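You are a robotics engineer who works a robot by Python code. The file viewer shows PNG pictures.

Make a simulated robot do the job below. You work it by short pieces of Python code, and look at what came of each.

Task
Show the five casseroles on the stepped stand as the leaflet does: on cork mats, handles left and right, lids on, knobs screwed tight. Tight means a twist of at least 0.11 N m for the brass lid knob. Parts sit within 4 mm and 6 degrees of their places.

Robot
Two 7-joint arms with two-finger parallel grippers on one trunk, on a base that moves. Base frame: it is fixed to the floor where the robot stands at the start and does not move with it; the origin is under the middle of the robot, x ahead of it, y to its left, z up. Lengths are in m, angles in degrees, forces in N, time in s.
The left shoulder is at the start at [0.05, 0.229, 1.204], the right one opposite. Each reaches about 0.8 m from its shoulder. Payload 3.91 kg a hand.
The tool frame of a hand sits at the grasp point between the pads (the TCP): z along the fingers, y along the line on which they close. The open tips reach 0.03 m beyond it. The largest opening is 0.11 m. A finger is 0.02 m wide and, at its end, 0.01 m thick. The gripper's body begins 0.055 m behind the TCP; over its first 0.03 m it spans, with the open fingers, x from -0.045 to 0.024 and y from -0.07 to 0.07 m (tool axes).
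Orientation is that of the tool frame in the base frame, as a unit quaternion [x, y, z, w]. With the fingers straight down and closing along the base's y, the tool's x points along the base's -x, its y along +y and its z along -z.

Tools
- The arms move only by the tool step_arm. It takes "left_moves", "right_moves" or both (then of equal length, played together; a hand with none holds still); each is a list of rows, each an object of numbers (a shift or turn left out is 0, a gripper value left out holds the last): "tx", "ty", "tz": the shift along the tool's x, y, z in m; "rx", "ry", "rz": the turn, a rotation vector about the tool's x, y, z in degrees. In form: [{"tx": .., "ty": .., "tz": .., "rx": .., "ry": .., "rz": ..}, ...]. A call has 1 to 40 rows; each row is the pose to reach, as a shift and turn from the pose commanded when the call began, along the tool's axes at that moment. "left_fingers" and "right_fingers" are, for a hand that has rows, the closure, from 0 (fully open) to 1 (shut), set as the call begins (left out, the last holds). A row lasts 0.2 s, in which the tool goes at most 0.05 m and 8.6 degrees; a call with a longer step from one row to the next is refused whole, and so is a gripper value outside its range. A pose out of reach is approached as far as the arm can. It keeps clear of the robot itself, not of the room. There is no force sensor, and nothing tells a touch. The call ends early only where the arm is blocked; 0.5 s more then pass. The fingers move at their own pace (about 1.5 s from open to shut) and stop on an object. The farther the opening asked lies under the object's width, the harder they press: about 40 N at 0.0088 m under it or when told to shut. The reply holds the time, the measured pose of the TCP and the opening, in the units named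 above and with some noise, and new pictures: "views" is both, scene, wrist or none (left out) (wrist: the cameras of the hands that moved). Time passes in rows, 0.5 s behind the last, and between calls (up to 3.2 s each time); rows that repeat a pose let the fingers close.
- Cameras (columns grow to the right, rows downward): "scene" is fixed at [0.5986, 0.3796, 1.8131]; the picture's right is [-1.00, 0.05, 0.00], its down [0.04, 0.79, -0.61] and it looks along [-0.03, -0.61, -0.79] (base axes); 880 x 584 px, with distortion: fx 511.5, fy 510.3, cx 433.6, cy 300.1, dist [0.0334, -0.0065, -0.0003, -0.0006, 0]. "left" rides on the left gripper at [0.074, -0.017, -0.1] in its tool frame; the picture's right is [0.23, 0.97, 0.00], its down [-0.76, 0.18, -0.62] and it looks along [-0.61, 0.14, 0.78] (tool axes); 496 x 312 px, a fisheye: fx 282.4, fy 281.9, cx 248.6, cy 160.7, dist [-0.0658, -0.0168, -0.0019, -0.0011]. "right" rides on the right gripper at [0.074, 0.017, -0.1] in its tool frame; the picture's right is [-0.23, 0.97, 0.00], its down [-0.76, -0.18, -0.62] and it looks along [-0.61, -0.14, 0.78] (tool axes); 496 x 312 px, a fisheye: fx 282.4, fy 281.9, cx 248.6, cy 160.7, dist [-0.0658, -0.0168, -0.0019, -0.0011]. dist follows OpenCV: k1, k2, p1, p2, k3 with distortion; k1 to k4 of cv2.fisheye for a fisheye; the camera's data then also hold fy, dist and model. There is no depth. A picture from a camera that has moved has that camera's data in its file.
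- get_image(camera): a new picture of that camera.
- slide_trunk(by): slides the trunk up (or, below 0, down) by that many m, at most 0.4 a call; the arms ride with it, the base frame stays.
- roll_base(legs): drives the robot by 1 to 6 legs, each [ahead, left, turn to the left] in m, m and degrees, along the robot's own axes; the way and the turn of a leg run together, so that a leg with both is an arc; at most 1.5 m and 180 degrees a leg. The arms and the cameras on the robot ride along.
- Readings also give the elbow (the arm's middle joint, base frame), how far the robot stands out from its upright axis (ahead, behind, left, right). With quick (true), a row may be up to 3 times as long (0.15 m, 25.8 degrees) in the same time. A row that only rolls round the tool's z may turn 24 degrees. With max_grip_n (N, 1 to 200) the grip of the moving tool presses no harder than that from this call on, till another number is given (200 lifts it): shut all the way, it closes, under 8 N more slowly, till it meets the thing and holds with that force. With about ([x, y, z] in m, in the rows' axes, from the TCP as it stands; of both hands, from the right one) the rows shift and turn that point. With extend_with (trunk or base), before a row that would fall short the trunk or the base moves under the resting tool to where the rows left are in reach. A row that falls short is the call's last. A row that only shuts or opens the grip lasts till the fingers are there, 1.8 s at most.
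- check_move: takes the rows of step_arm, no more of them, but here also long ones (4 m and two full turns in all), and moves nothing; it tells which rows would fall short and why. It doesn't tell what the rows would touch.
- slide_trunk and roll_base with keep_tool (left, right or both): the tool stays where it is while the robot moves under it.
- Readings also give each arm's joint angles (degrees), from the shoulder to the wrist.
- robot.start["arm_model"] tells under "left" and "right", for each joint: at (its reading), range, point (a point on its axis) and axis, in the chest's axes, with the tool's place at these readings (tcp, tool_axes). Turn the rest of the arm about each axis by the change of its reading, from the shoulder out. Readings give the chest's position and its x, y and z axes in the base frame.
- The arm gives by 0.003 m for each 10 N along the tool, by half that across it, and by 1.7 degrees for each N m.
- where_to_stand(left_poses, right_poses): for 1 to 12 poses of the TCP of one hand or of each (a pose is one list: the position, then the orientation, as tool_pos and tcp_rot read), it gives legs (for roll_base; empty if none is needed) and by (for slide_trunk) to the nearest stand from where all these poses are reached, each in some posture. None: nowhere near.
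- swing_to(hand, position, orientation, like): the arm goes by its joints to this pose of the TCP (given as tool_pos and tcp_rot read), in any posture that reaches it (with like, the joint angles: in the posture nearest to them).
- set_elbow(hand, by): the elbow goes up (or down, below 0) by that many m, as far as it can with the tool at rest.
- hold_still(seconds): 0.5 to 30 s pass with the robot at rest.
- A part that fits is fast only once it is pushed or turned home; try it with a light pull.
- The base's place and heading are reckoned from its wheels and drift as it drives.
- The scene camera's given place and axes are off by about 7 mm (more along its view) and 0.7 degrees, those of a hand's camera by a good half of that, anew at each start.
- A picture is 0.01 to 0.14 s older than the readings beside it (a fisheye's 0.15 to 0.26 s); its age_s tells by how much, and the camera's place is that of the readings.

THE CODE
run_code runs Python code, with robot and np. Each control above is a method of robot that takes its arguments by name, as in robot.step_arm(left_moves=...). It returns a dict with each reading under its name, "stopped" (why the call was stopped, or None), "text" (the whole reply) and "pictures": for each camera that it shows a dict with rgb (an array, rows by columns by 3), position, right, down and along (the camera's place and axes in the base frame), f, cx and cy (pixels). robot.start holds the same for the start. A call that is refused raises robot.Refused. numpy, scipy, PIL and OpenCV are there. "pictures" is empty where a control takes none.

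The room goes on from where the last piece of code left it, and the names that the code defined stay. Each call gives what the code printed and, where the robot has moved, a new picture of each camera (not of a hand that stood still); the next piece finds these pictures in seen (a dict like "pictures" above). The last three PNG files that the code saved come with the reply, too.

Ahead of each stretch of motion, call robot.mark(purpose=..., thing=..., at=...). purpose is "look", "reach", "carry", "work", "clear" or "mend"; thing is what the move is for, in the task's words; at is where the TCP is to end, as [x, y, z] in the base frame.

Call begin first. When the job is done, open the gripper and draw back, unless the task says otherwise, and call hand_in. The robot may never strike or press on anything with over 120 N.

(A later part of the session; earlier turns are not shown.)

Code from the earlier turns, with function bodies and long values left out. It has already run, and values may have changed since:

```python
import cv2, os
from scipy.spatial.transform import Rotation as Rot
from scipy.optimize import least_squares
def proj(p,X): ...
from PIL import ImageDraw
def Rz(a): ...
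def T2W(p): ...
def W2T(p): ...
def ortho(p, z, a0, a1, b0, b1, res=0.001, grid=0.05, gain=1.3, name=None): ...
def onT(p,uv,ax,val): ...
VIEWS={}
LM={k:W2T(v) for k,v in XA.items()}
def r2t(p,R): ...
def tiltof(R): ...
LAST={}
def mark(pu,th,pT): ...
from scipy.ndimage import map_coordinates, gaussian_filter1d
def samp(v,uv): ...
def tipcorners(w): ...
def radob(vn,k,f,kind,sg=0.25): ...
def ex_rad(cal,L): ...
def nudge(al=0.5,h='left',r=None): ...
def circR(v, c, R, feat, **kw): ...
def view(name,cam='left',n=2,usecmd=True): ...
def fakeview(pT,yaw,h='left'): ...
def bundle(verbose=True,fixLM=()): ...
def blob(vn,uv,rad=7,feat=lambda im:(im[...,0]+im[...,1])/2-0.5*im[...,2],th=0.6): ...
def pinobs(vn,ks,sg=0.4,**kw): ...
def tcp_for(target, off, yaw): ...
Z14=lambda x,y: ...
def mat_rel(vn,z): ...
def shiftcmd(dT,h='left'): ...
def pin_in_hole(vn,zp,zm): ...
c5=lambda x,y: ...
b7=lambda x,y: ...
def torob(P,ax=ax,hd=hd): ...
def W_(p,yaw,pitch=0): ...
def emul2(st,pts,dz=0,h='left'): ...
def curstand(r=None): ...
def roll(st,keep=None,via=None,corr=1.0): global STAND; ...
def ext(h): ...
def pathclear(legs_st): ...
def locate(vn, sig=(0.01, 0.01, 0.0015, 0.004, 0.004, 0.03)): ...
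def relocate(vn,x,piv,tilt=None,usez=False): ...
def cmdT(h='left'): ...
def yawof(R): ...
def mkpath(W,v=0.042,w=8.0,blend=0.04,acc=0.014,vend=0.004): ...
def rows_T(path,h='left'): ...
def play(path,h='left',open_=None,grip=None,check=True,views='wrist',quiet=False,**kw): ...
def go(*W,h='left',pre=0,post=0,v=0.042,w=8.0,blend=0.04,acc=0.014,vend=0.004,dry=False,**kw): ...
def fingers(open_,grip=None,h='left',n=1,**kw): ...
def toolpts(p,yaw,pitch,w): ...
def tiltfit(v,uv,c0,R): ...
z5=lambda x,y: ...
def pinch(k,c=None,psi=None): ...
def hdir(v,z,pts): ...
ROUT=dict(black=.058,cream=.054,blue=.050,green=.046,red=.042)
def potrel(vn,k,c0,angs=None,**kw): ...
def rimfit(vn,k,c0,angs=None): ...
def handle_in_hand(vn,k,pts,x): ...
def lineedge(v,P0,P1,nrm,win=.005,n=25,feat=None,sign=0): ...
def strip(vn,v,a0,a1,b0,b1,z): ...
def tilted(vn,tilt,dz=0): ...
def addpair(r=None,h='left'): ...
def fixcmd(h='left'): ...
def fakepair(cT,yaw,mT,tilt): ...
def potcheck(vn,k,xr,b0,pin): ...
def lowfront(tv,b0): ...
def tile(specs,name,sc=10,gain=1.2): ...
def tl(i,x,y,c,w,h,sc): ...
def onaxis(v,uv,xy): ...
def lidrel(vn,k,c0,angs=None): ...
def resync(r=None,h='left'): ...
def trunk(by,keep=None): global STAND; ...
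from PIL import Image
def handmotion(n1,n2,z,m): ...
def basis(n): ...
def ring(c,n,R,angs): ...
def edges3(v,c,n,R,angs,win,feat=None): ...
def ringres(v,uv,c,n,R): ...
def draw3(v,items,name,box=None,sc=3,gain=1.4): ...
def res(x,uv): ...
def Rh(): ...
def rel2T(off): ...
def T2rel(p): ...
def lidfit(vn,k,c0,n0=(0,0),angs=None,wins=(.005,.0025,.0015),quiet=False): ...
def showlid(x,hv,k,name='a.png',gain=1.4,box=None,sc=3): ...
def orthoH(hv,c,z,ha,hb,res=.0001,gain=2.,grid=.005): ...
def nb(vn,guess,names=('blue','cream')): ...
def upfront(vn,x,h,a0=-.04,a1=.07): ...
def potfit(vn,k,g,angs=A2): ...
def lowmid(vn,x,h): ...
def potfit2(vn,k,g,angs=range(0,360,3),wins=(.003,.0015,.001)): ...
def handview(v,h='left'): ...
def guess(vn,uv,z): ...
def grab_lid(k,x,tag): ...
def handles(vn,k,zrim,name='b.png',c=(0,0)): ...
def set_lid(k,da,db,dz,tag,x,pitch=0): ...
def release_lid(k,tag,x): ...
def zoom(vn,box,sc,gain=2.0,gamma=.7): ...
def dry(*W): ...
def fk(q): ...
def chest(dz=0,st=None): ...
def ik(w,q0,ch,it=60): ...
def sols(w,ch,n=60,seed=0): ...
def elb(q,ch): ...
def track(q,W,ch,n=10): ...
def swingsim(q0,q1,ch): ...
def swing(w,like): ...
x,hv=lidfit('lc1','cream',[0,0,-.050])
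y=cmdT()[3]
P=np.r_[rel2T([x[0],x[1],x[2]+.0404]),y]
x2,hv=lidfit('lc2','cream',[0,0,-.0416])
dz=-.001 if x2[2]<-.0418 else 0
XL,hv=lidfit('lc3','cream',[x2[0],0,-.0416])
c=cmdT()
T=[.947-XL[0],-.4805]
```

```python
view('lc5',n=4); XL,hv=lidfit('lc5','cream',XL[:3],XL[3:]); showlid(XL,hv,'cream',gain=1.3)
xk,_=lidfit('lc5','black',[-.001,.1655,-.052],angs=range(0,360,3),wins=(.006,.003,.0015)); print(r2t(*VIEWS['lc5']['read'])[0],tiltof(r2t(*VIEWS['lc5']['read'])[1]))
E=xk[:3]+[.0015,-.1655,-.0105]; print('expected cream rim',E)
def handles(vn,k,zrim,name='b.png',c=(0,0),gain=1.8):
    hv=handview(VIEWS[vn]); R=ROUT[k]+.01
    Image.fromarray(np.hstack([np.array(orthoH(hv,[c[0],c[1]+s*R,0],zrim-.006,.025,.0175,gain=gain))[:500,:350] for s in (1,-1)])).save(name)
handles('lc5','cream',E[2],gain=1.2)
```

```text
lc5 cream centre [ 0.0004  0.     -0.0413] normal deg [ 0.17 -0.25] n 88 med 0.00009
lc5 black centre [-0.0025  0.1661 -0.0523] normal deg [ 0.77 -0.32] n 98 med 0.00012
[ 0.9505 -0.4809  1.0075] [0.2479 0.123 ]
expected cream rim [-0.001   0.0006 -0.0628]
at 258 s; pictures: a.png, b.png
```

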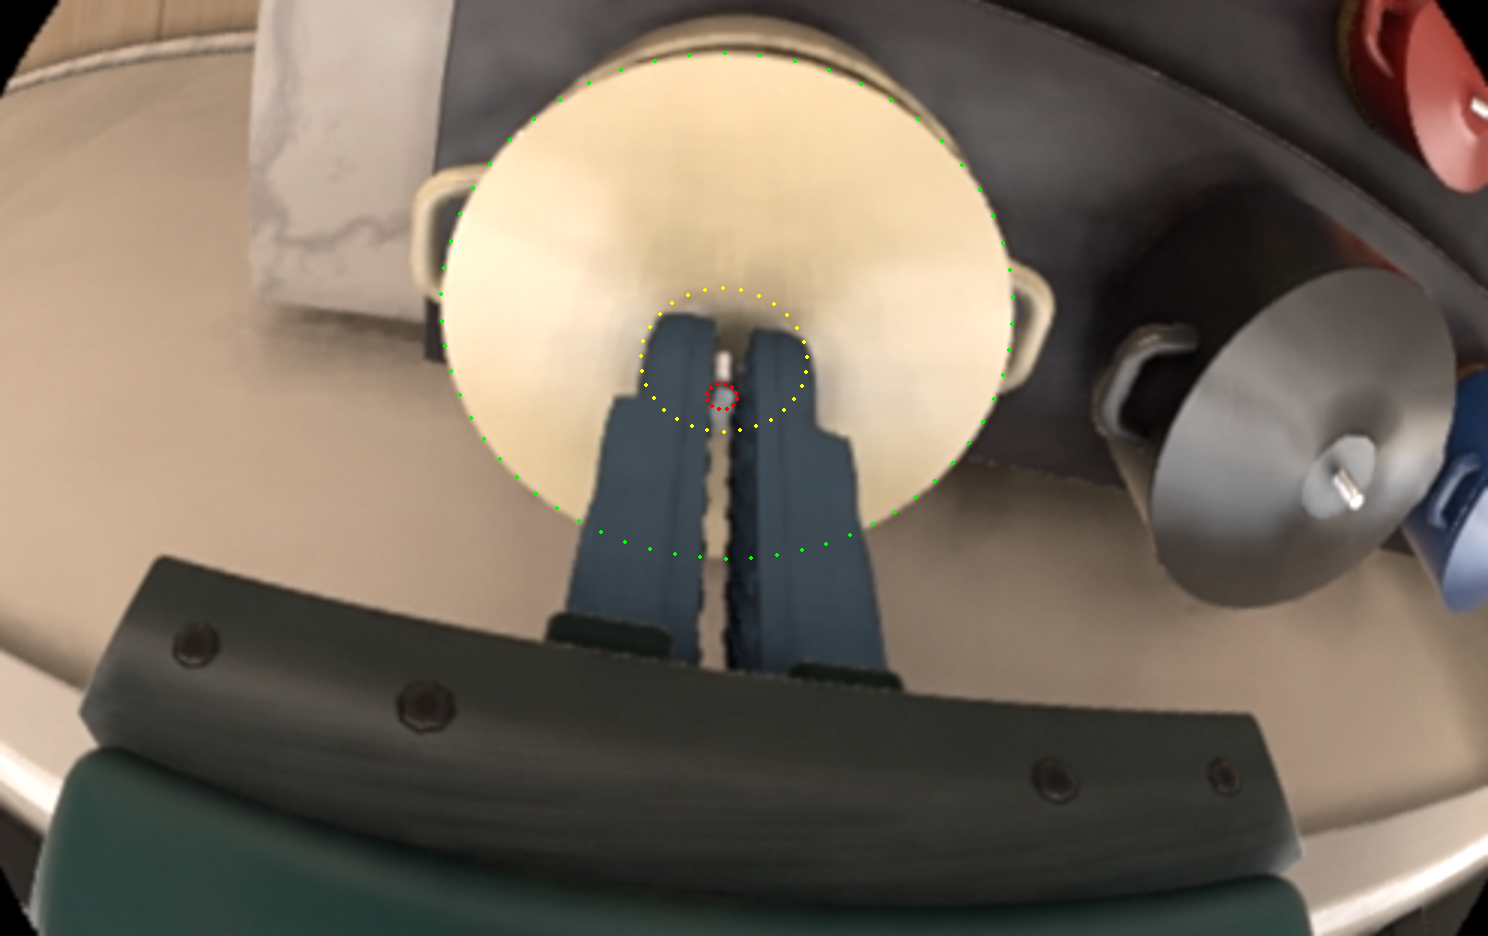

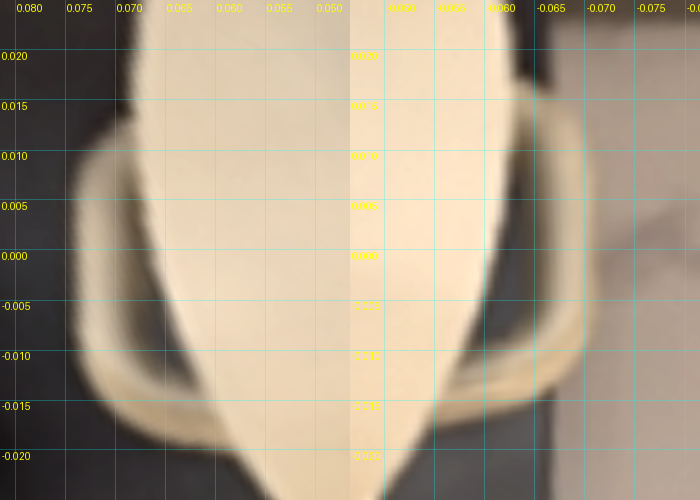

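```python
XL=set_lid('cream',-.0016,.0008,-.0160,'lc6',XL)
xk,_=lidfit('lc6','black',[-.001,.1655,-.037],angs=range(0,360,3),wins=(.004,.002,.0015)); print('cream minus black lid',XL[:3]-xk[:3])
handles('lc6','cream',XL[2]-.0065,gain=1.2)
```

```text
t 259.8 stop None | meas [ 0.9457 -0.479   0.9915] yaw -0.04 tilt [ 0.25 -0.07] | cmd [ 0.9449 -0.4797  0.989   0.    ] | d(mm) [0.8 0.7 2.5] | w 0.005 
   q [84.0, 27.1, -87.6, 44.7, 86.3, -85.9, 46.3] elbow [ 0.7225 -0.2794  1.2012] chest z 1.2325
lc6 cream centre [ 0.0005  0.     -0.0412] normal deg [ 0.57 -0.15] n 92 med 0.00006
lc6 black centre [ 0.0003  0.1652 -0.0373] normal deg [ 0.81 -0.45] n 98 med 0.00015
cream minus black lid [ 0.0002 -0.1651 -0.0039]
at 260 s; pictures: scene, left, a.png, b.png
```

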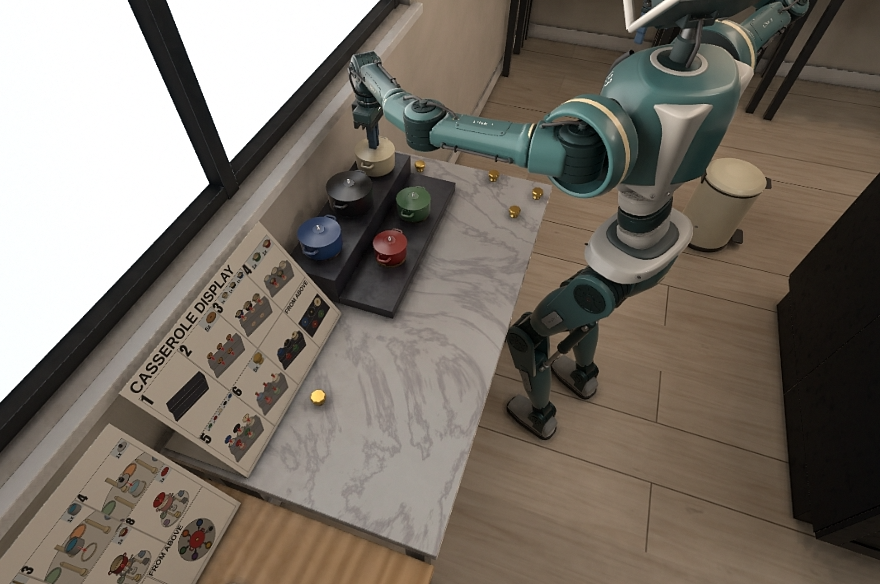

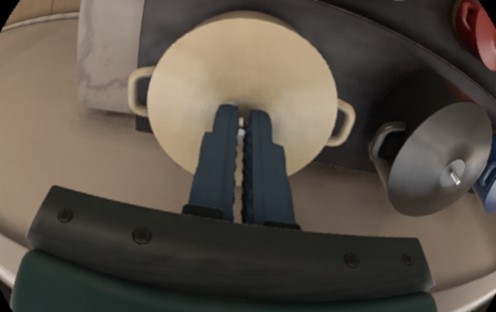

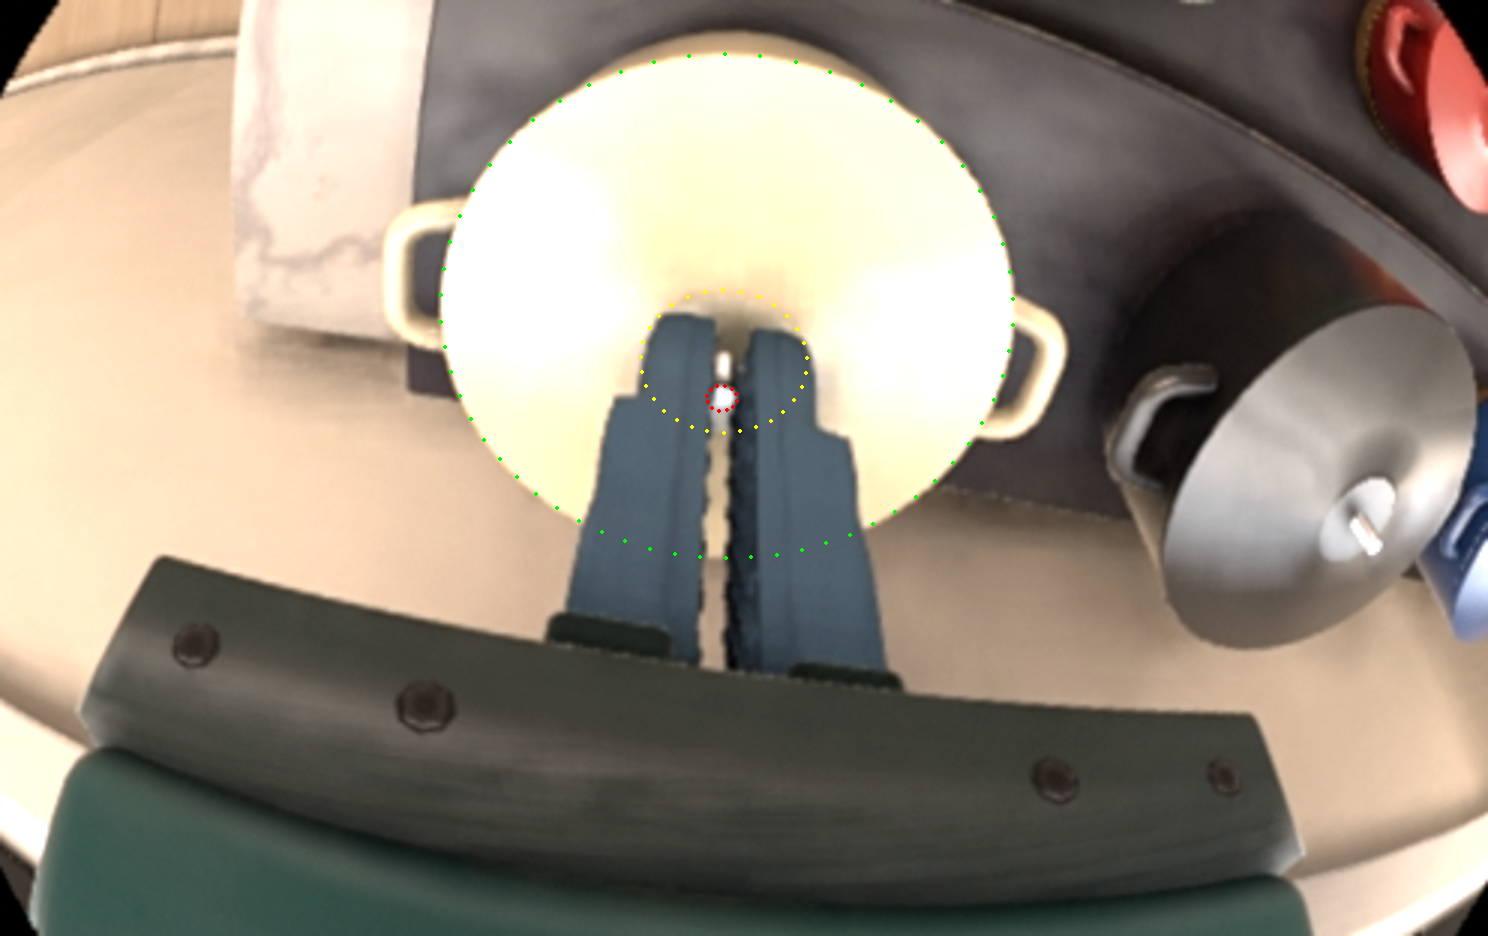

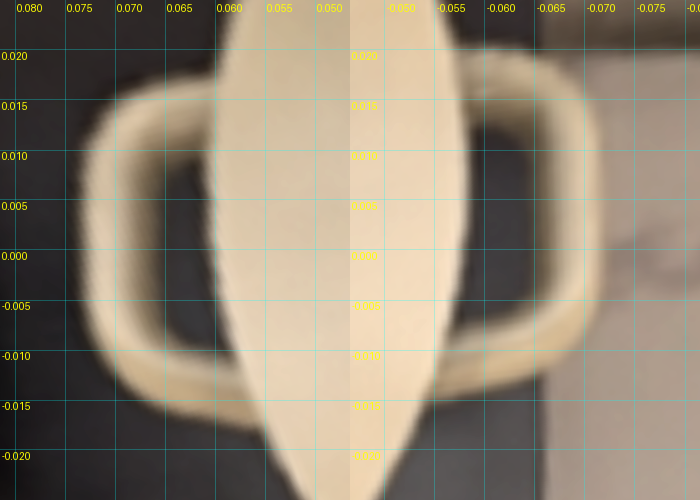

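```python
c=cmdT(); mark('clear','cream lid',[c[0],c[1],1.03])
play(np.array([np.r_[c,0]+[0,0,z,0,0] for z in (.002,.0035,.006)]),open_=.05,quiet=True)
Image.fromarray(np.hstack([zoom('lc1',(20,108,72,168),12,1.0,1),zoom('lg6',(14,78,66,138),12,1.0,1)])).save('a.png')
Image.fromarray(np.hstack([zoom('lb4',(430,190,482,240),12,1.0,1),zoom('pg3',(0,105,52,155),12,1.2,1)])).save('b.png')
ch=chest(); qn=np.array(LAST['r']['left_joint angles'])
for k in range(1,6):
    p=LM['knob%d'%k]
    for dz in (0,-.04,-.08):
        q=ik([p[0],p[1],.841,0],[60,40,-70,70,70,-80,50],chest(dz),150); print(k,dz,None if q is None else np.round(q),end=' | ')
    print()
```

```text
1 0 [ 47.   8. -86.  99.  47. -94. 117.] | 1 -0.04 [ 50.   7. -84. 104.  52. -99. 120.] | 1 -0.08 [  54.    7.  -81.  107.   56. -103.  122.] | 
2 0 [ 45.  28. -84. 115.  47. -92. 113.] | 2 -0.04 [ 48.  28. -82. 120.  52. -97. 116.] | 2 -0.08 [  52.   27.  -79.  124.   58. -102.  119.] | 
3 0 [ 56.   8. -80.  77.  56. -87.  95.] | 3 -0.04 [ 59.   9. -78.  82.  59. -91.  97.] | 3 -0.08 [ 62.  10. -76.  85.  62. -95.  99.] | 
4 0 None | 4 -0.04 [ 71.   1. -72.  24.  66. -79.  51.] | 4 -0.08 [ 73.   5. -72.  34.  67. -85.  55.] | 
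5 0 None | 5 -0.04 [ 38.  79. -89.  17. 136. -68. -42.] | 5 -0.08 [ 43.  87. -85.  30. 127. -69. -36.] |
at 261 s; pictures: scene, left, a.png, b.png
```

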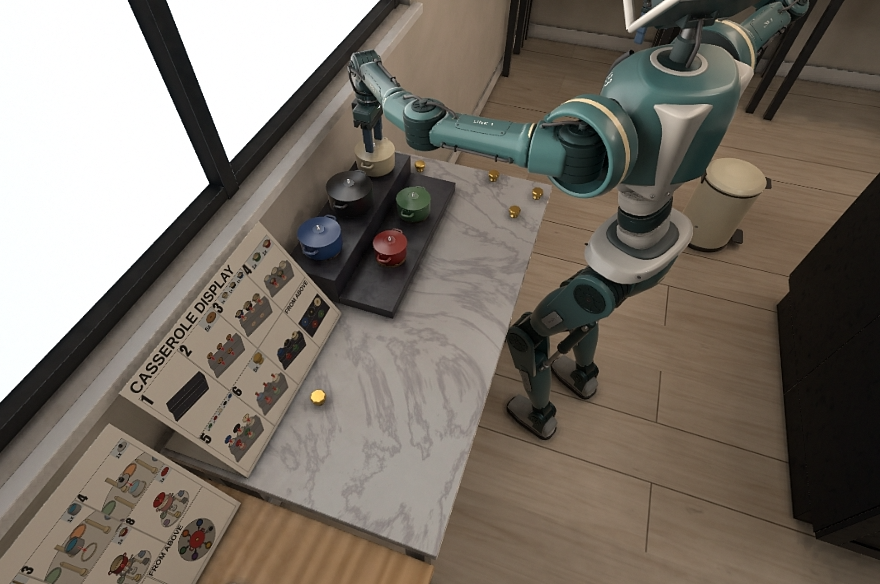

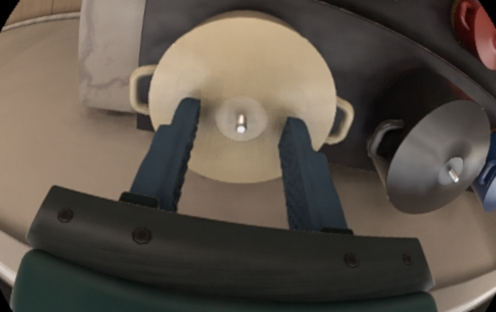

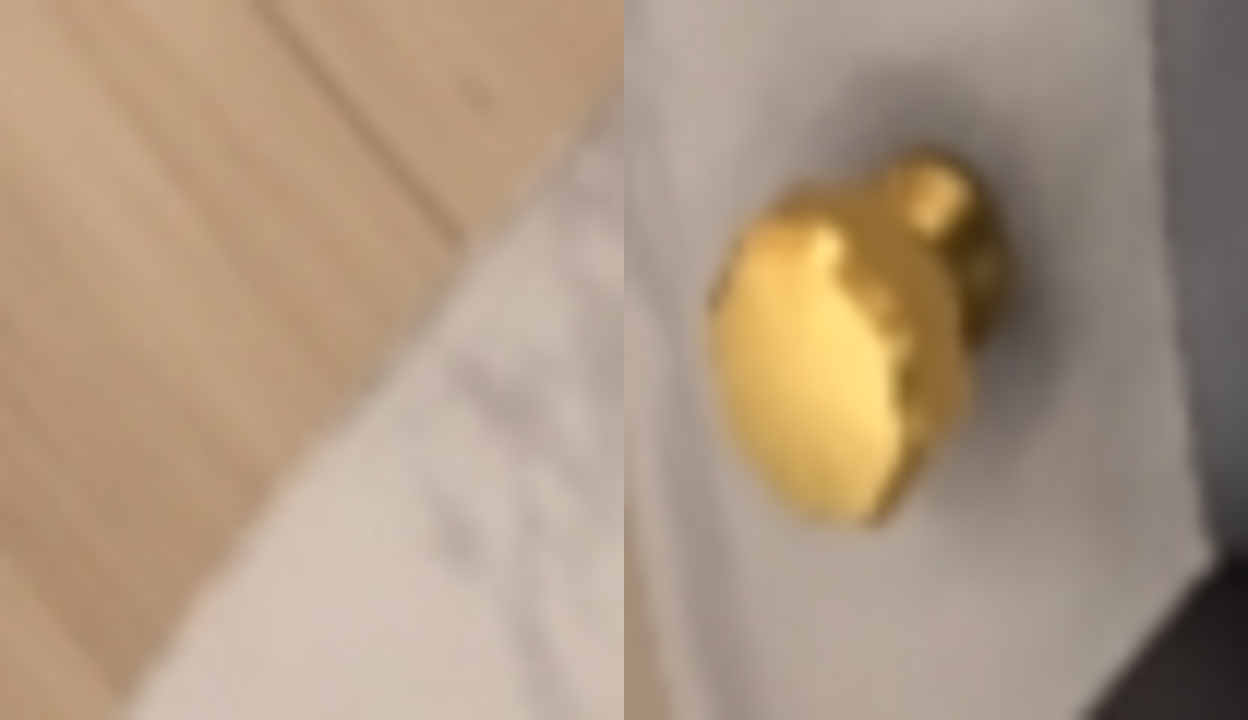

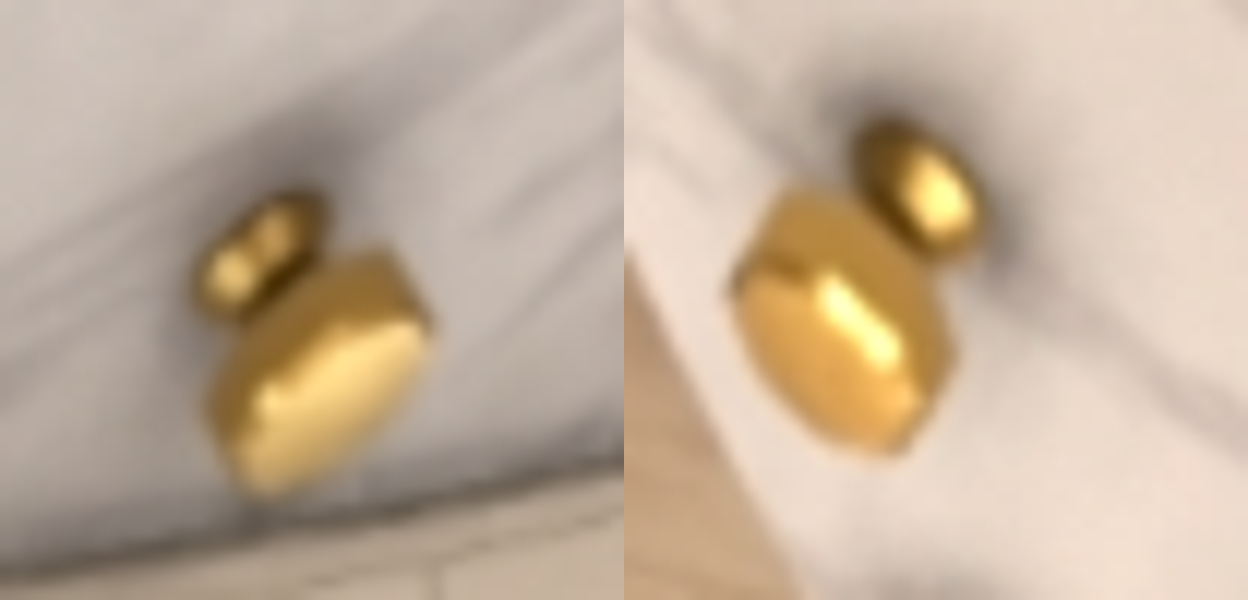

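```python
c=cmdT(); K=LM['knob3']; mark('reach','brass lid knob',[K[0],K[1],.841])
go([c[0],c[1],1.025,0],[.80,-.56,.99,20],[.66,-.64,.915,42],[K[0],K[1],.89,45],[K[0],K[1],.875,45],post=0,open_=.052)
```

```text
t 263.8 stop None | meas [ 0.6425 -0.6493  0.8751] yaw 45.06 tilt [0. 0.] | cmd [ 0.6433 -0.6505  0.875  45.    ] | d(mm) [-0.7  1.3  0.1] | w 0.0515 
   q [70.4, 10.1, -95.0, 80.9, 72.0, -78.9, 147.1] elbow [ 0.6895 -0.3582  1.1271] chest z 1.2314
at 264 s; pictures: scene, left
```

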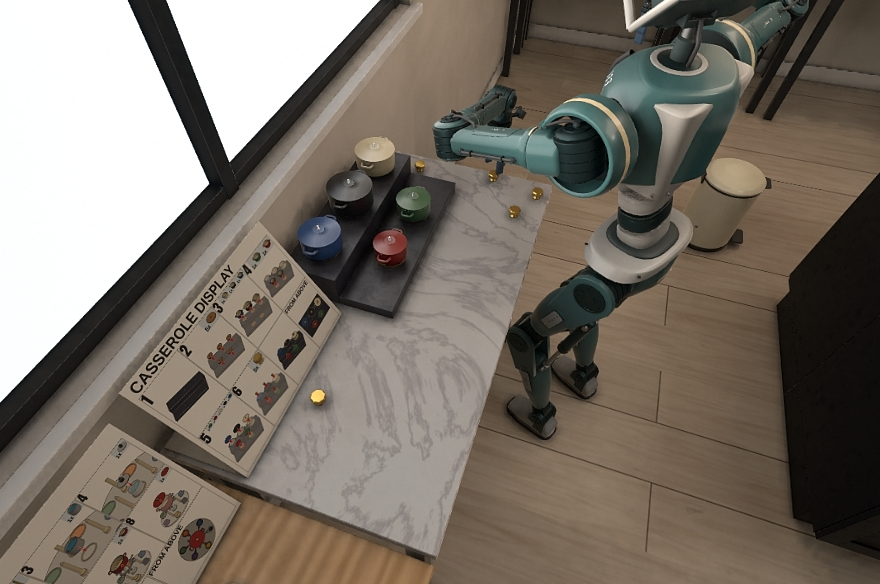

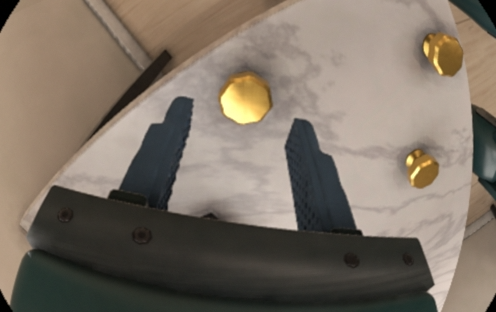

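```python
view('k3a',n=4); hv=handview(VIEWS['k3a']); print(r2t(*VIEWS['k3a']['read'])[0])
ims=[np.array(ortho(hv,-.053,-.03,.03,-.03,.03,res=.0001,grid=.005,gain=1.1))[:600,:600],zoom('k3a',(212,75,272,135),10,1.0,1)]
Image.fromarray(np.hstack(ims)).save('a.png')
```

```text
[ 0.6438 -0.6488  0.8754]
at 264 s; pictures: a.png
```

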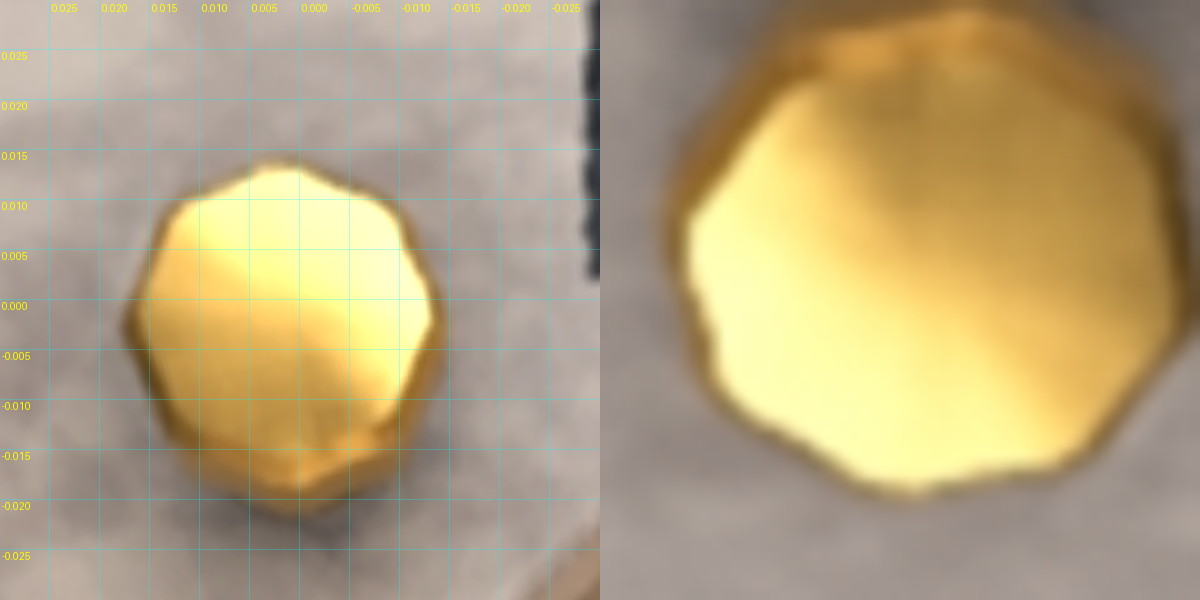

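```python
def tablez(n1,n2,k,g1,g2):
    v1,v2=VIEWS[n1],VIEWS[n2]; h1,h2=handview(v1),handview(v2); R=ROUT[k]+.0005
    x1,_=lidfit(n1,k,g1,quiet=True); x2,_=lidfit(n2,k,g2,quiet=True)
    angs=[a for a in range(0,360,3) if not(a<48 or a>318)]
    e1=edges3(h1,x1[:3],[0,0,1],R,angs,.001); e2=edges3(h2,x2[:3],[0,0,1],R,angs,.001)
    # warp both to the table plane and match patches
    z1,z2=x1[2]-.0075,x2[2]-.0075; d=x1[:2]-x2[:2]; res=.0005
    o1=np.array(ortho(h1,z1,-.06+d[0],.10+d[0],-.22+d[1],.22+d[1],res=res,grid=0,gain=1).convert('L')); o2=np.array(ortho(h2,z2,-.06,.10,-.22,.22,res=res,grid=0,gain=1).convert('L'))
    hh=min(o1.shape[0],o2.shape[0]); ww=min(o1.shape[1],o2.shape[1]); o1=o1[:hh,:ww]; o2=o2[:hh,:ww]
    A=.10-np.arange(hh)*res; B=.22-np.arange(ww)*res; aa,bb=np.meshgrid(A,B,indexing='ij')
    m=((abs(bb)>R+.03)&(aa>-.035)&(aa<.07)&(o1>120)&(o2>120)).astype(np.uint8); m=cv2.erode(m,np.ones((31,31),np.uint8))
    hp=lambda o:np.clip(128+4*(cv2.GaussianBlur(o.astype(np.float32),(0,0),1.5)-cv2.GaussianBlur(o.astype(np.float32),(0,0),12)),0,255).astype(np.uint8)
    a1,a2=hp(o1),hp(o2); p=cv2.goodFeaturesToTrack(a1,150,.02,10,mask=m,blockSize=15); p2,st,er=cv2.calcOpticalFlowPyrLK(a1,a2,p,None,winSize=(31,31),maxLevel=1); p=p[:,0][st[:,0]==1]; p2=p2[:,0][st[:,0]==1]
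    u1=proj(h1,T2W(np.c_[.10+d[0]-p[:,1]*res,.22+d[1]-p[:,0]*res,np.full(len(p),z1)])); u2=proj(h2,T2W(np.c_[.10-p2[:,1]*res,.22-p2[:,0]*res,np.full(len(p),z2)]))
    def f(x):
        c=x[:3]; t=x[3:6]; Rr=Rot.from_rotvec(x[6:9]).as_matrix(); X=onT(h1,u1,2,c[2]-x[9])
        return np.r_[(proj(h2,T2W((X-t)@Rr))-u2).ravel()/.3,ringres(h1,e1,c,[0,0,1],R)/.00015,ringres(h2,e2,(c-t)@Rr,np.array([0,0,1.])@Rr,R)/.00015]
    o=least_squares(f,np.r_[x1[:3],x1[:3]-x2[:3],0,0,0,.0075],loss='cauchy',x_scale=[.001]*6+[.005]*3+[.001]); C=np.linalg.inv(o.jac.T@o.jac); print(n1,n2,len(p),'lid top above table %.4f +- %.4f'%(o.x[9],np.sqrt(C[9,9])),np.round(o.x[3:6],4))
tablez('lr1','lr2','red',[0,0,-.058],[0,0,-.0415]); tablez('lb1','lb2','blue',[-.001,0,-.0617],[0,0,-.0415])
Image.fromarray(np.hstack([zoom('k3a',(413,25,473,85),11,1.1,1),zoom('k3a',(392,138,452,198),11,1.1,1)])).save('a.png')
```

```text
lr1 lr2 135 lid top above table 0.0122 +- 0.0016 [ 0.0013 -0.0013 -0.017 ]
lb1 lb2 145 lid top above table 0.0109 +- 0.0013 [-0.002   0.0002 -0.0202]
at 264 s; pictures: a.png
```

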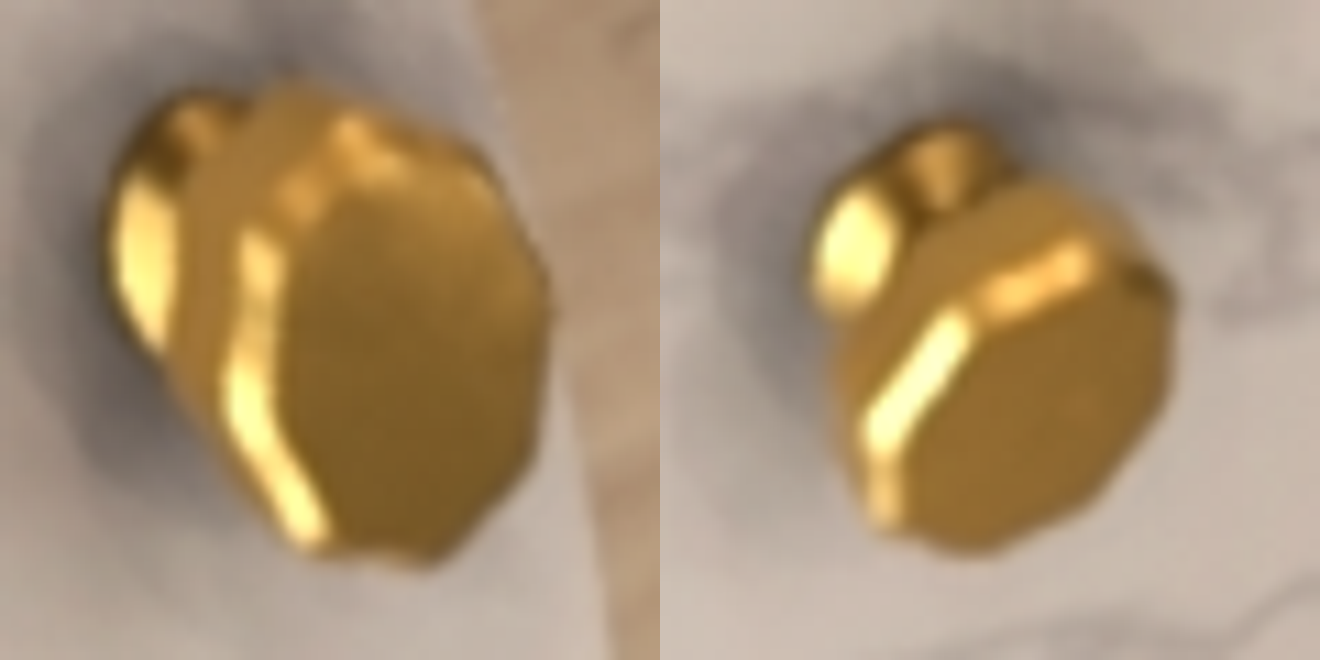

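```python
hv=handview(VIEWS['k3a']); ZT=.797-.8752
def cp(pts,x0,y0,sc,ox=0): return (np.array(pts,float)-[ox,0]+.5)/sc-.5+[x0,y0]
t1=cp([(283,378),(290,240),(360,175),(470,165),(548,295),(535,460),(435,560),(335,535)],413,25,11); f1=cp([(103,245),(125,170),(195,92),(120,310),(158,358),(235,92)],413,25,11); b1=cp([(290,75),(190,170),(165,360)],413,25,11)
t2=cp([(905,435),(980,335),(1100,285),(1170,300),(1168,400),(1095,505),(985,550),(905,520)],392,138,11,660); f2=cp([(812,260),(845,180),(950,120),(1000,150),(895,140),(820,305)],392,138,11,660); b2=cp([(835,370),(930,235),(1040,180)],392,138,11,660)
def res(x):
    H,Rt,rf,hb=x[:4]; out=[]
    for c,t,f,b in ((x[4:6],t1,f1,b1),(x[6:8],t2,f2,b2)):
        out+=list(np.linalg.norm(onT(hv,t,2,ZT+H)[:,:2]-c,axis=1)-Rt)+list(np.linalg.norm(onT(hv,f,2,ZT+.0005)[:,:2]-c,axis=1)-rf)+list(np.linalg.norm(onT(hv,b,2,ZT+hb)[:,:2]-c,axis=1)-Rt*1.1)
    return np.array(out)*1000
o=least_squares(res,np.r_[.025,.0148,.01,.015,onT(hv,t1,2,ZT+.025).mean(0)[:2],onT(hv,t2,2,ZT+.025).mean(0)[:2]],x_scale=.001); print(o.x,np.round(o.fun,1)); print(rel2T(np.r_[o.x[4:6],0]),rel2T(np.r_[o.x[6:8],0]))
for t,c,nm in ((t1,o.x[4:6],'k1'),(t2,o.x[6:8],'k2')):
    d=onT(hv,t,2,ZT+o.x[0])[:,:2]-c; print(nm,'corner dir (table)',(np.degrees(np.angle(np.exp(8j*np.arctan2(d[:,1],d[:,0])).sum()))/8+45)%45)
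```

```text
[ 0.0256  0.0143  0.0109  0.0149 -0.0766  0.1281  0.0239  0.1655] [-1.2  0.5 -0.5  0.4  0.1  0.1  0.2  0.2  0.4 -0.7 -0.   0.4  0.3  0.1  0.8  0.3  0.5  0.3  0.1 -0.5  0.7 -0.2  0.  -0.8 -0.1 -0.1  0.1  0.1 -0.7
 -0.1  0.2 -0.1 -0.7  0. ]
[ 0.4985 -0.6141  0.875 ] [ 0.5431 -0.5166  0.875 ]
k1 corner dir (table) 40.58724063668776
k2 corner dir (table) 16.409302236564017
at 264 s; pictures: none, as the robot has not moved
```

```python
from scipy.spatial import ConvexHull
KR=[.0162]
def knobpts(x,R=None):
    R=KR[0] if R is None else R; a=np.radians(x[3]+np.repeat(np.arange(8)*45,3)+np.tile([-4,0,4],8)); rr=np.tile([.992,1,.992],8); u=np.stack([np.cos(a)*rr,np.sin(a)*rr,0*a],1); b=np.radians(np.arange(0,360,15))
    return np.r_[x[:3]+u*(R-.0017),x[:3]+u*R-[0,0,.0018],x[:3]+u*R-[0,0,.0102],x[:3]+.0108*np.stack([np.cos(b),np.sin(b),0*b],1)-[0,0,.025]]
gold=lambda c:((c[...,0]*.35+c[...,1]*.65)-c[...,2])/(c.sum(-1)+40)*3
def knobfit(vn,x0,fixz=False,fitR=False,skip=(),wins=(6,3,2),name='a.png',feat=gold,quiet=False):
    hv=handview(VIEWS[vn]); x=np.array(x0,float); R=KR[0]
    def hull(x,R):
        uv=proj(hv,T2W(knobpts(x,R))); return ConvexHull(uv).equations,uv
    for win in wins:
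        eq,uv=hull(x,R); c=uv.mean(0); E=[]
        for t in range(0,360,4):
            if any(lo<=t<=hi for lo,hi in skip): continue
            d=np.array([np.cos(np.radians(t)),np.sin(np.radians(t))]); nd=eq[:,:2]@d; r0=np.min((-(eq[:,:2]@c+eq[:,2])/np.where(nd>1e-6,nd,1e-6))[nd>1e-6])
            rr=r0+np.linspace(-win-2,win+2,81); col=samp(hv,c+np.outer(rr,d))
            if np.isnan(col).any(): continue
            g=-gaussian_filter1d(feat(col),.7/(rr[1]-rr[0]),order=1,mode='nearest'); g=np.where(abs(rr-r0)<=win,g,-9); i=np.argmax(g); E.append(c+rr[i]*d)
        E=np.array(E)
        def f(y):
            eq,_=hull(y[:4],y[4]); return np.r_[(E@eq[:,:2].T+eq[:,2]).max(1),(y[2]-x0[2])*(1e5 if fixz else 0),(y[4]-KR[0])*(0 if fitR else 1e6)]
        best=None
        for dphi in ((0,11,22,34) if win==wins[0] else (0,)):
            o=least_squares(f,np.r_[x+[0,0,0,dphi],R],loss='cauchy',f_scale=.4,x_scale=[.001,.001,.001,3,.0005])
            if best is None or o.cost<best.cost: best=o
        x=best.x[:4]; R=best.x[4]
    x[3]=(x[3]+22.5)%45-22.5
    if not quiet: print(vn,'knob top',np.round(x[:3],4),'corner dir %.1f'%x[3],'R %.4f'%R,'med px %.2f'%np.median(abs(best.fun)))
    if name:
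        eq,uv=hull(x,R); c=uv.mean(0).astype(int); box=(c[0]-50,c[1]-50,c[0]+50,c[1]+50); im=Image.fromarray(VIEWS[vn]['rgb']).crop(box).resize((800,800),Image.BICUBIC); d=ImageDraw.Draw(im)
        H=(uv[ConvexHull(uv).vertices]-box[:2]+.5)*8-.5; d.line([tuple(p) for p in np.r_[H,H[:1]]],fill=(0,255,0))
        for p in (E-box[:2]+.5)*8-.5: d.ellipse([p[0]-1,p[1]-1,p[0]+1,p[1]+1],fill=(255,0,0))
        im.save(name)
    return x,R
xk3,R=knobfit('k3a',[-.001,.0014,-.0526,2],fixz=True,fitR=True)
```

```text
k3a knob top [-0.0013  0.0016 -0.0526] corner dir 0.9 R 0.0164 med px 0.28
at 264 s; pictures: a.png
```

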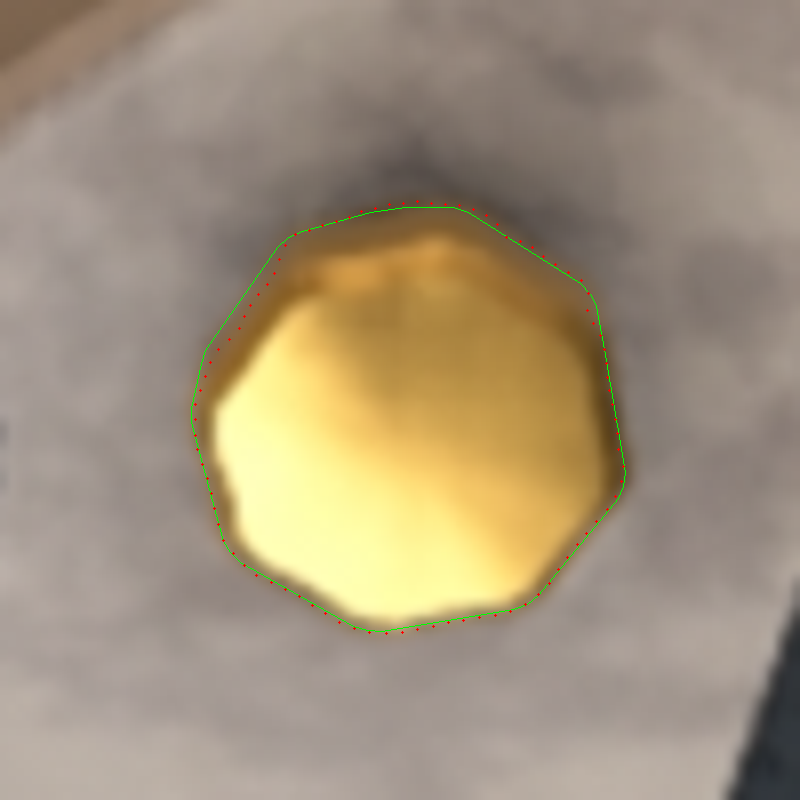

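```python
KR[0]=.0163
def grab_knob(xk,turn,tag):
    y=cmdT()[3]+turn; P=np.r_[rel2T([xk[0],xk[1],xk[2]+.017]),y]; mark('reach','brass lid knob',P)
    go(np.r_[P[:2],P[2]+.012,y],P,post=1,v=.022,w=8,acc=.012,vend=.004,blend=.008)
    fingers(0.0,200)
    view(tag,n=4); return knobfit(tag,[0,0,-.017,22.5])[0]
XK=grab_knob(xk3,-21.6,'k3b'); XKf,_=knobfit('k3b',[0,0,-.017,22.5],fixz=True,name='b.png')
```

```text
t 265.3 stop None | meas [ 0.6407 -0.6486  0.8402] yaw 23.62 tilt [0. 0.] | cmd [ 0.6412 -0.6504  0.8394 23.4   ] | d(mm) [-0.5  1.7  0.8] | w 0.0515 
   q [67.9, 8.6, -97.9, 77.2, 70.6, -74.9, 124.8] elbow [ 0.6797 -0.3623  1.1142] chest z 1.2314
t 266.1 stop None | meas [ 0.6406 -0.6489  0.8402] yaw 23.62 tilt [0. 0.] | cmd [ 0.6412 -0.6504  0.8394 23.4   ] | d(mm) [-0.6  1.5  0.8] | w 0.0306 
   q [67.9, 8.6, -97.8, 77.2, 70.6, -74.9, 124.8] elbow [ 0.6797 -0.3623  1.1142] chest z 1.2314
k3b knob top [ 0.0005 -0.0002 -0.0148] corner dir 22.4 R 0.0163 med px 0.21
k3b knob top [ 0.0019  0.     -0.017 ] corner dir 15.9 R 0.0163 med px 0.49
at 266 s; pictures: scene, left, a.png, b.png
```

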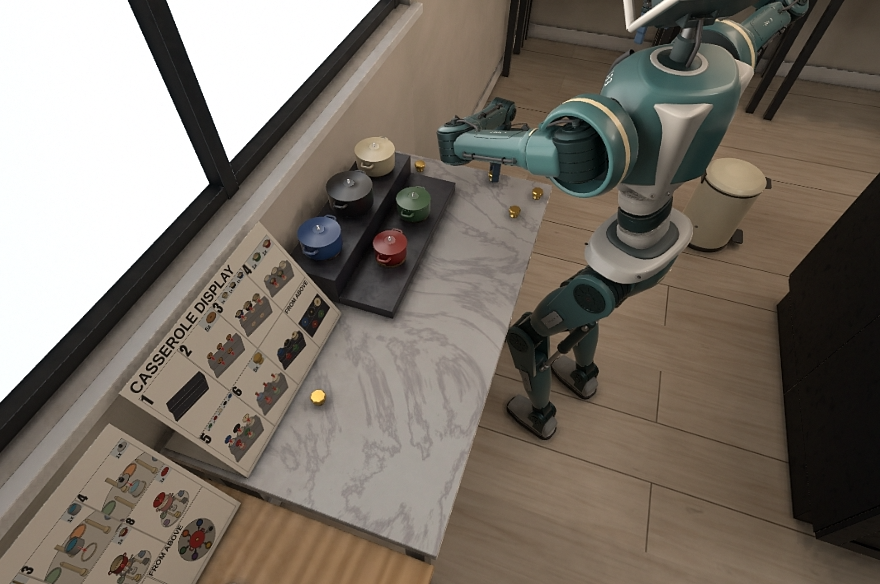

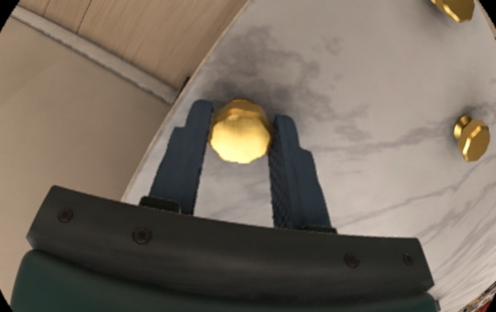

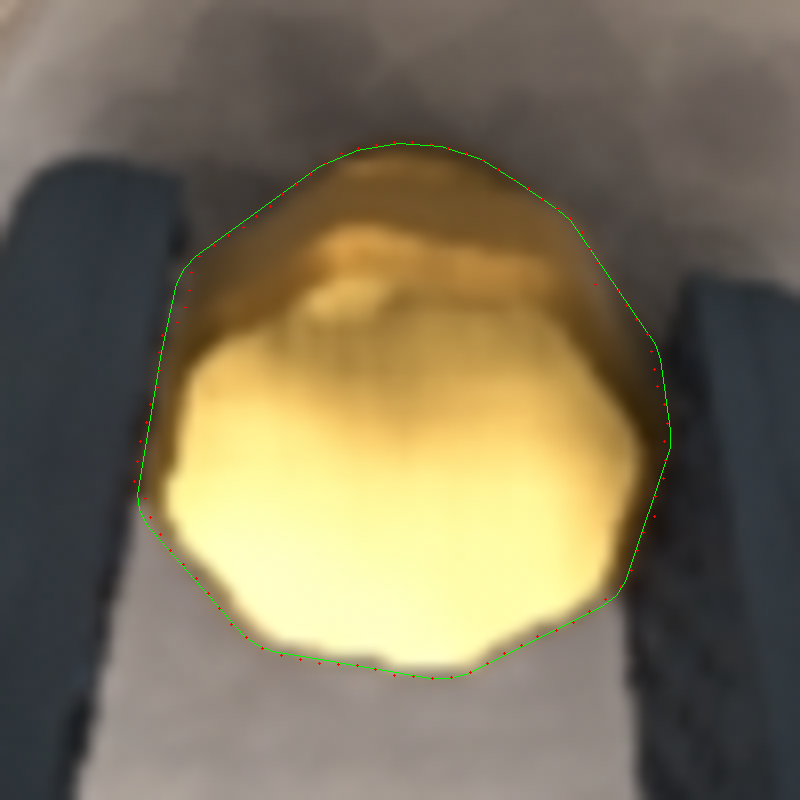

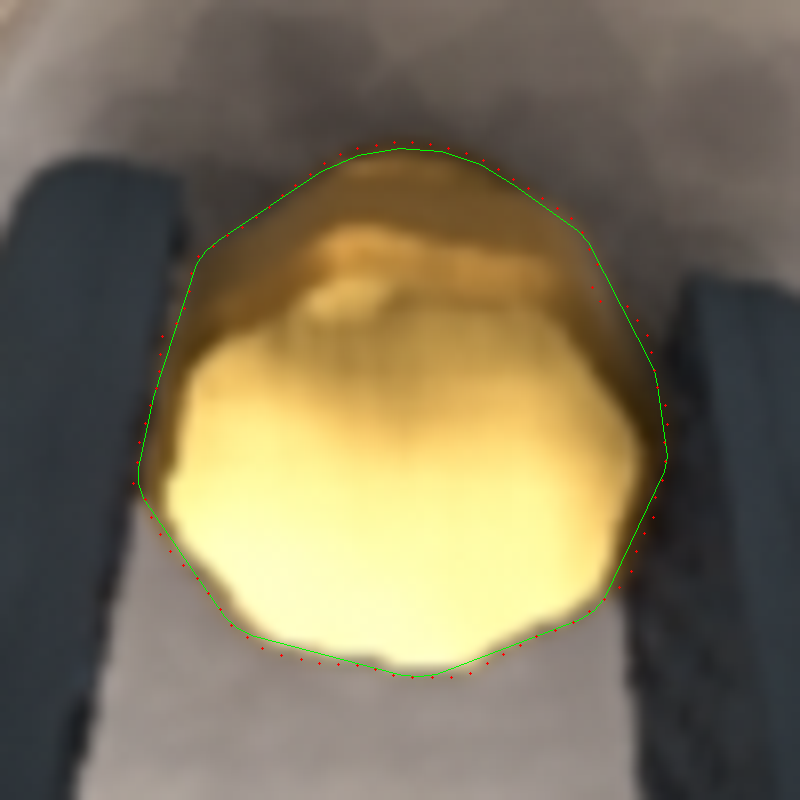

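```python
lum=lambda c:c.mean(-1)
def topfit(vn,c,z,phi,angs,R0=.0138,A=None):
    hv=handview(VIEWS[vn]); x=np.r_[c[:2],R0,.0005 if A is None else A,phi]
    for win in (.002,.001):
        E=[]
        for t in angs:
            d=np.array([np.cos(np.radians(t)),np.sin(np.radians(t)),0]); r0=x[2]+x[3]*np.cos(np.radians(8*(t-x[4]))); dr=np.linspace(-win-.001,win+.001,81); col=samp(hv,proj(hv,T2W(np.r_[x[:2],z]+np.outer(r0+dr,d))))
            g=-gaussian_filter1d(lum(col),.0003/(dr[1]-dr[0]),order=1,mode='nearest'); g=np.where(abs(dr)<=win,g,-9); i=np.argmax(g); E.append(np.r_[x[:2]+d[:2]*(r0+dr[i]),g[i]])
        E=np.array(E)
        def f(x):
            d=E[:,:2]-x[:2]; return np.linalg.norm(d,axis=1)-x[2]-x[3]*np.cos(8*(np.arctan2(d[:,1],d[:,0])-np.radians(x[4])))
        o=least_squares(f,x,loss='cauchy',f_scale=.00015,x_scale=[.001,.001,.001,.0005,3]); x=o.x
    print(vn,'c',np.round(x[:2],4),'R0 %.5f A %.5f phi %.1f'%tuple(x[2:]),'med %.5f'%np.median(abs(o.fun))); return x
AT=range(-115,116,3)
xa=topfit('k3a',[-.001,.0014],-.0526,1,AT); xb=topfit('k3b',[.0019,0],-.017,22.5,AT)
cam=W2T(handview(VIEWS['k3b'])['position']); s=xa[2]/xb[2]; print('in hand',cam+(np.r_[xb[:2],-.017]-cam)*s)
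Image.fromarray(np.hstack([np.array(ortho(handview(VIEWS['k3a']),-.0526,-.03,.03,-.03,.03,res=.0001,grid=.005,gain=1.0))[:600,:600],np.array(ortho(handview(VIEWS['k3b']),-.017,-.03,.03,-.03,.03,res=.0001,grid=.005,gain=1.0))[:600,:600]])).save('a.png')
```

```text
k3a c [-0.0016  0.0015] R0 0.01401 A 0.00039 phi 1.6 med 0.00007
k3b c [ 0.0017 -0.    ] R0 0.01405 A 0.00043 phi 22.5 med 0.00005
in hand [ 0.0015 -0.     -0.0167]
at 266 s; pictures: a.png
```

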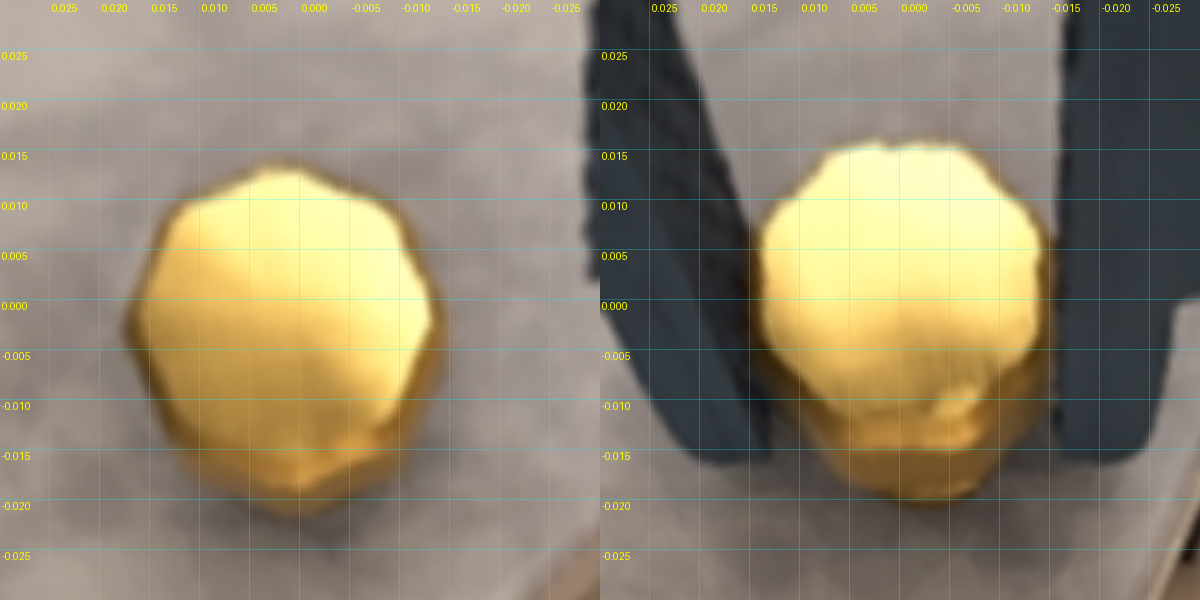

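```python
KO=np.array([.0015,0,-.0167]); c=cmdT(); G=np.array([.8053,-.3992])
def tcpfor(G,y,off=None): return np.array(G[:2])-(Rz(np.radians(y))@np.r_[(KO if off is None else off)[:2],0])[:2]
Y0=90; T=tcpfor(G,Y0)
W=[[c[0],c[1],.875,c[3]],[.70,-.55,.94,45],[.78,-.43,.972,80],[T[0],T[1],.968,Y0],[T[0],T[1],.952,Y0]]
dry(*W,[*T,.935,Y0],*[[*G,.93,y] for y in range(45,-226,-45)],[*G,.93,-235])
mark('carry','brass lid knob',[*T,.935])
go(*W,post=0,v=.036,acc=.012)
```

```text
14 every row is in reach
t 269.4 stop None | meas [ 0.8066 -0.3996  0.9511] yaw 90.02 tilt [0. 0.] | cmd [ 0.8053 -0.4007  0.952  90.    ] | d(mm) [ 1.3  1.1 -0.9] | w 0.0306 
   q [75.8, 55.7, -87.5, 98.9, 80.5, -82.0, 162.2] elbow [ 0.6973 -0.1239  1.1849] chest z 1.2315
at 269 s; pictures: scene, left
```

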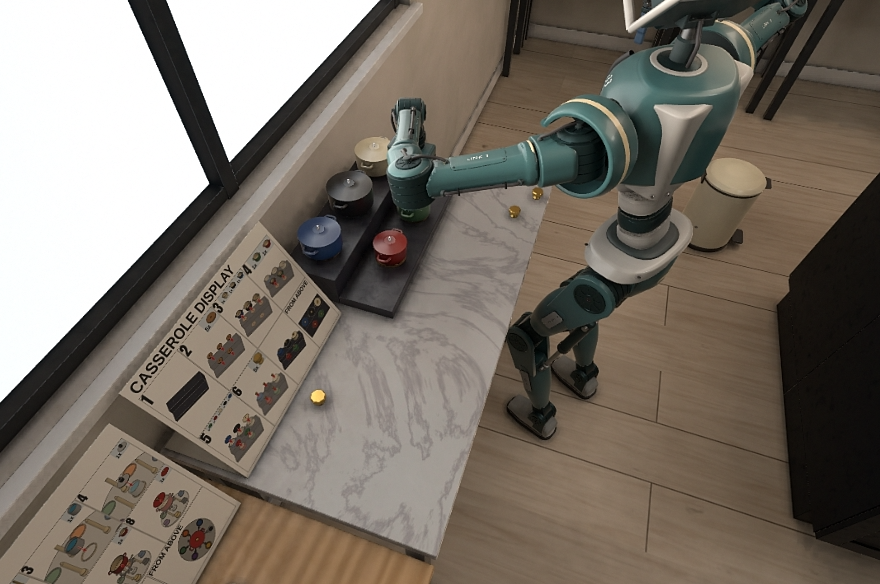

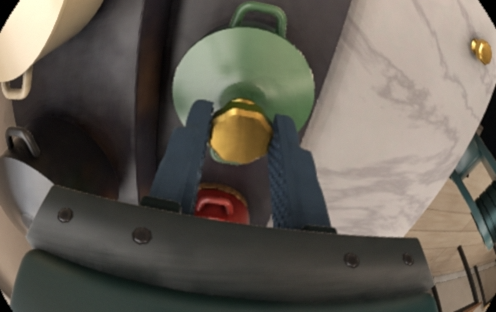

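```python
view('g1',n=4); print([l for l in LAST['r']['text'].split('\n') if 'allow' in l])
AK=[a for a in range(0,360,3) if 62<a<300 or a<14 or a>346]
x,hv=lidfit('g1','green',[KO[0],0,-.0695],angs=AK); XG=x; print(rel2T(x[:3]))
def knob_in_hand(vn,c=(0,0),z=-.017,phi=22.5):
    xb=topfit(vn,c,z,phi,AT); cam=W2T(handview(VIEWS[vn])['position']); p=cam+(np.r_[xb[:2],z]-cam)*.01401/xb[2]; print('  knob',np.round(p,4)); return np.r_[p,xb[4]]
kk=knob_in_hand('g1',KO[:2])
showlid(x,hv,'green',gain=1.4)
```

```text
["left joints allow a turn about the tool's z of: [330.0, -10.0]"]
g1 green centre [ 0.002   0.001  -0.0663] normal deg [-0.1  -2.48] n 63 med 0.00010
[ 0.8043 -0.3987  0.8857]
g1 c [0.0018 0.0001] R0 0.01404 A 0.00048 phi 22.3 med 0.00018
  knob [ 0.0017  0.     -0.0168]
at 269 s; pictures: a.png
```

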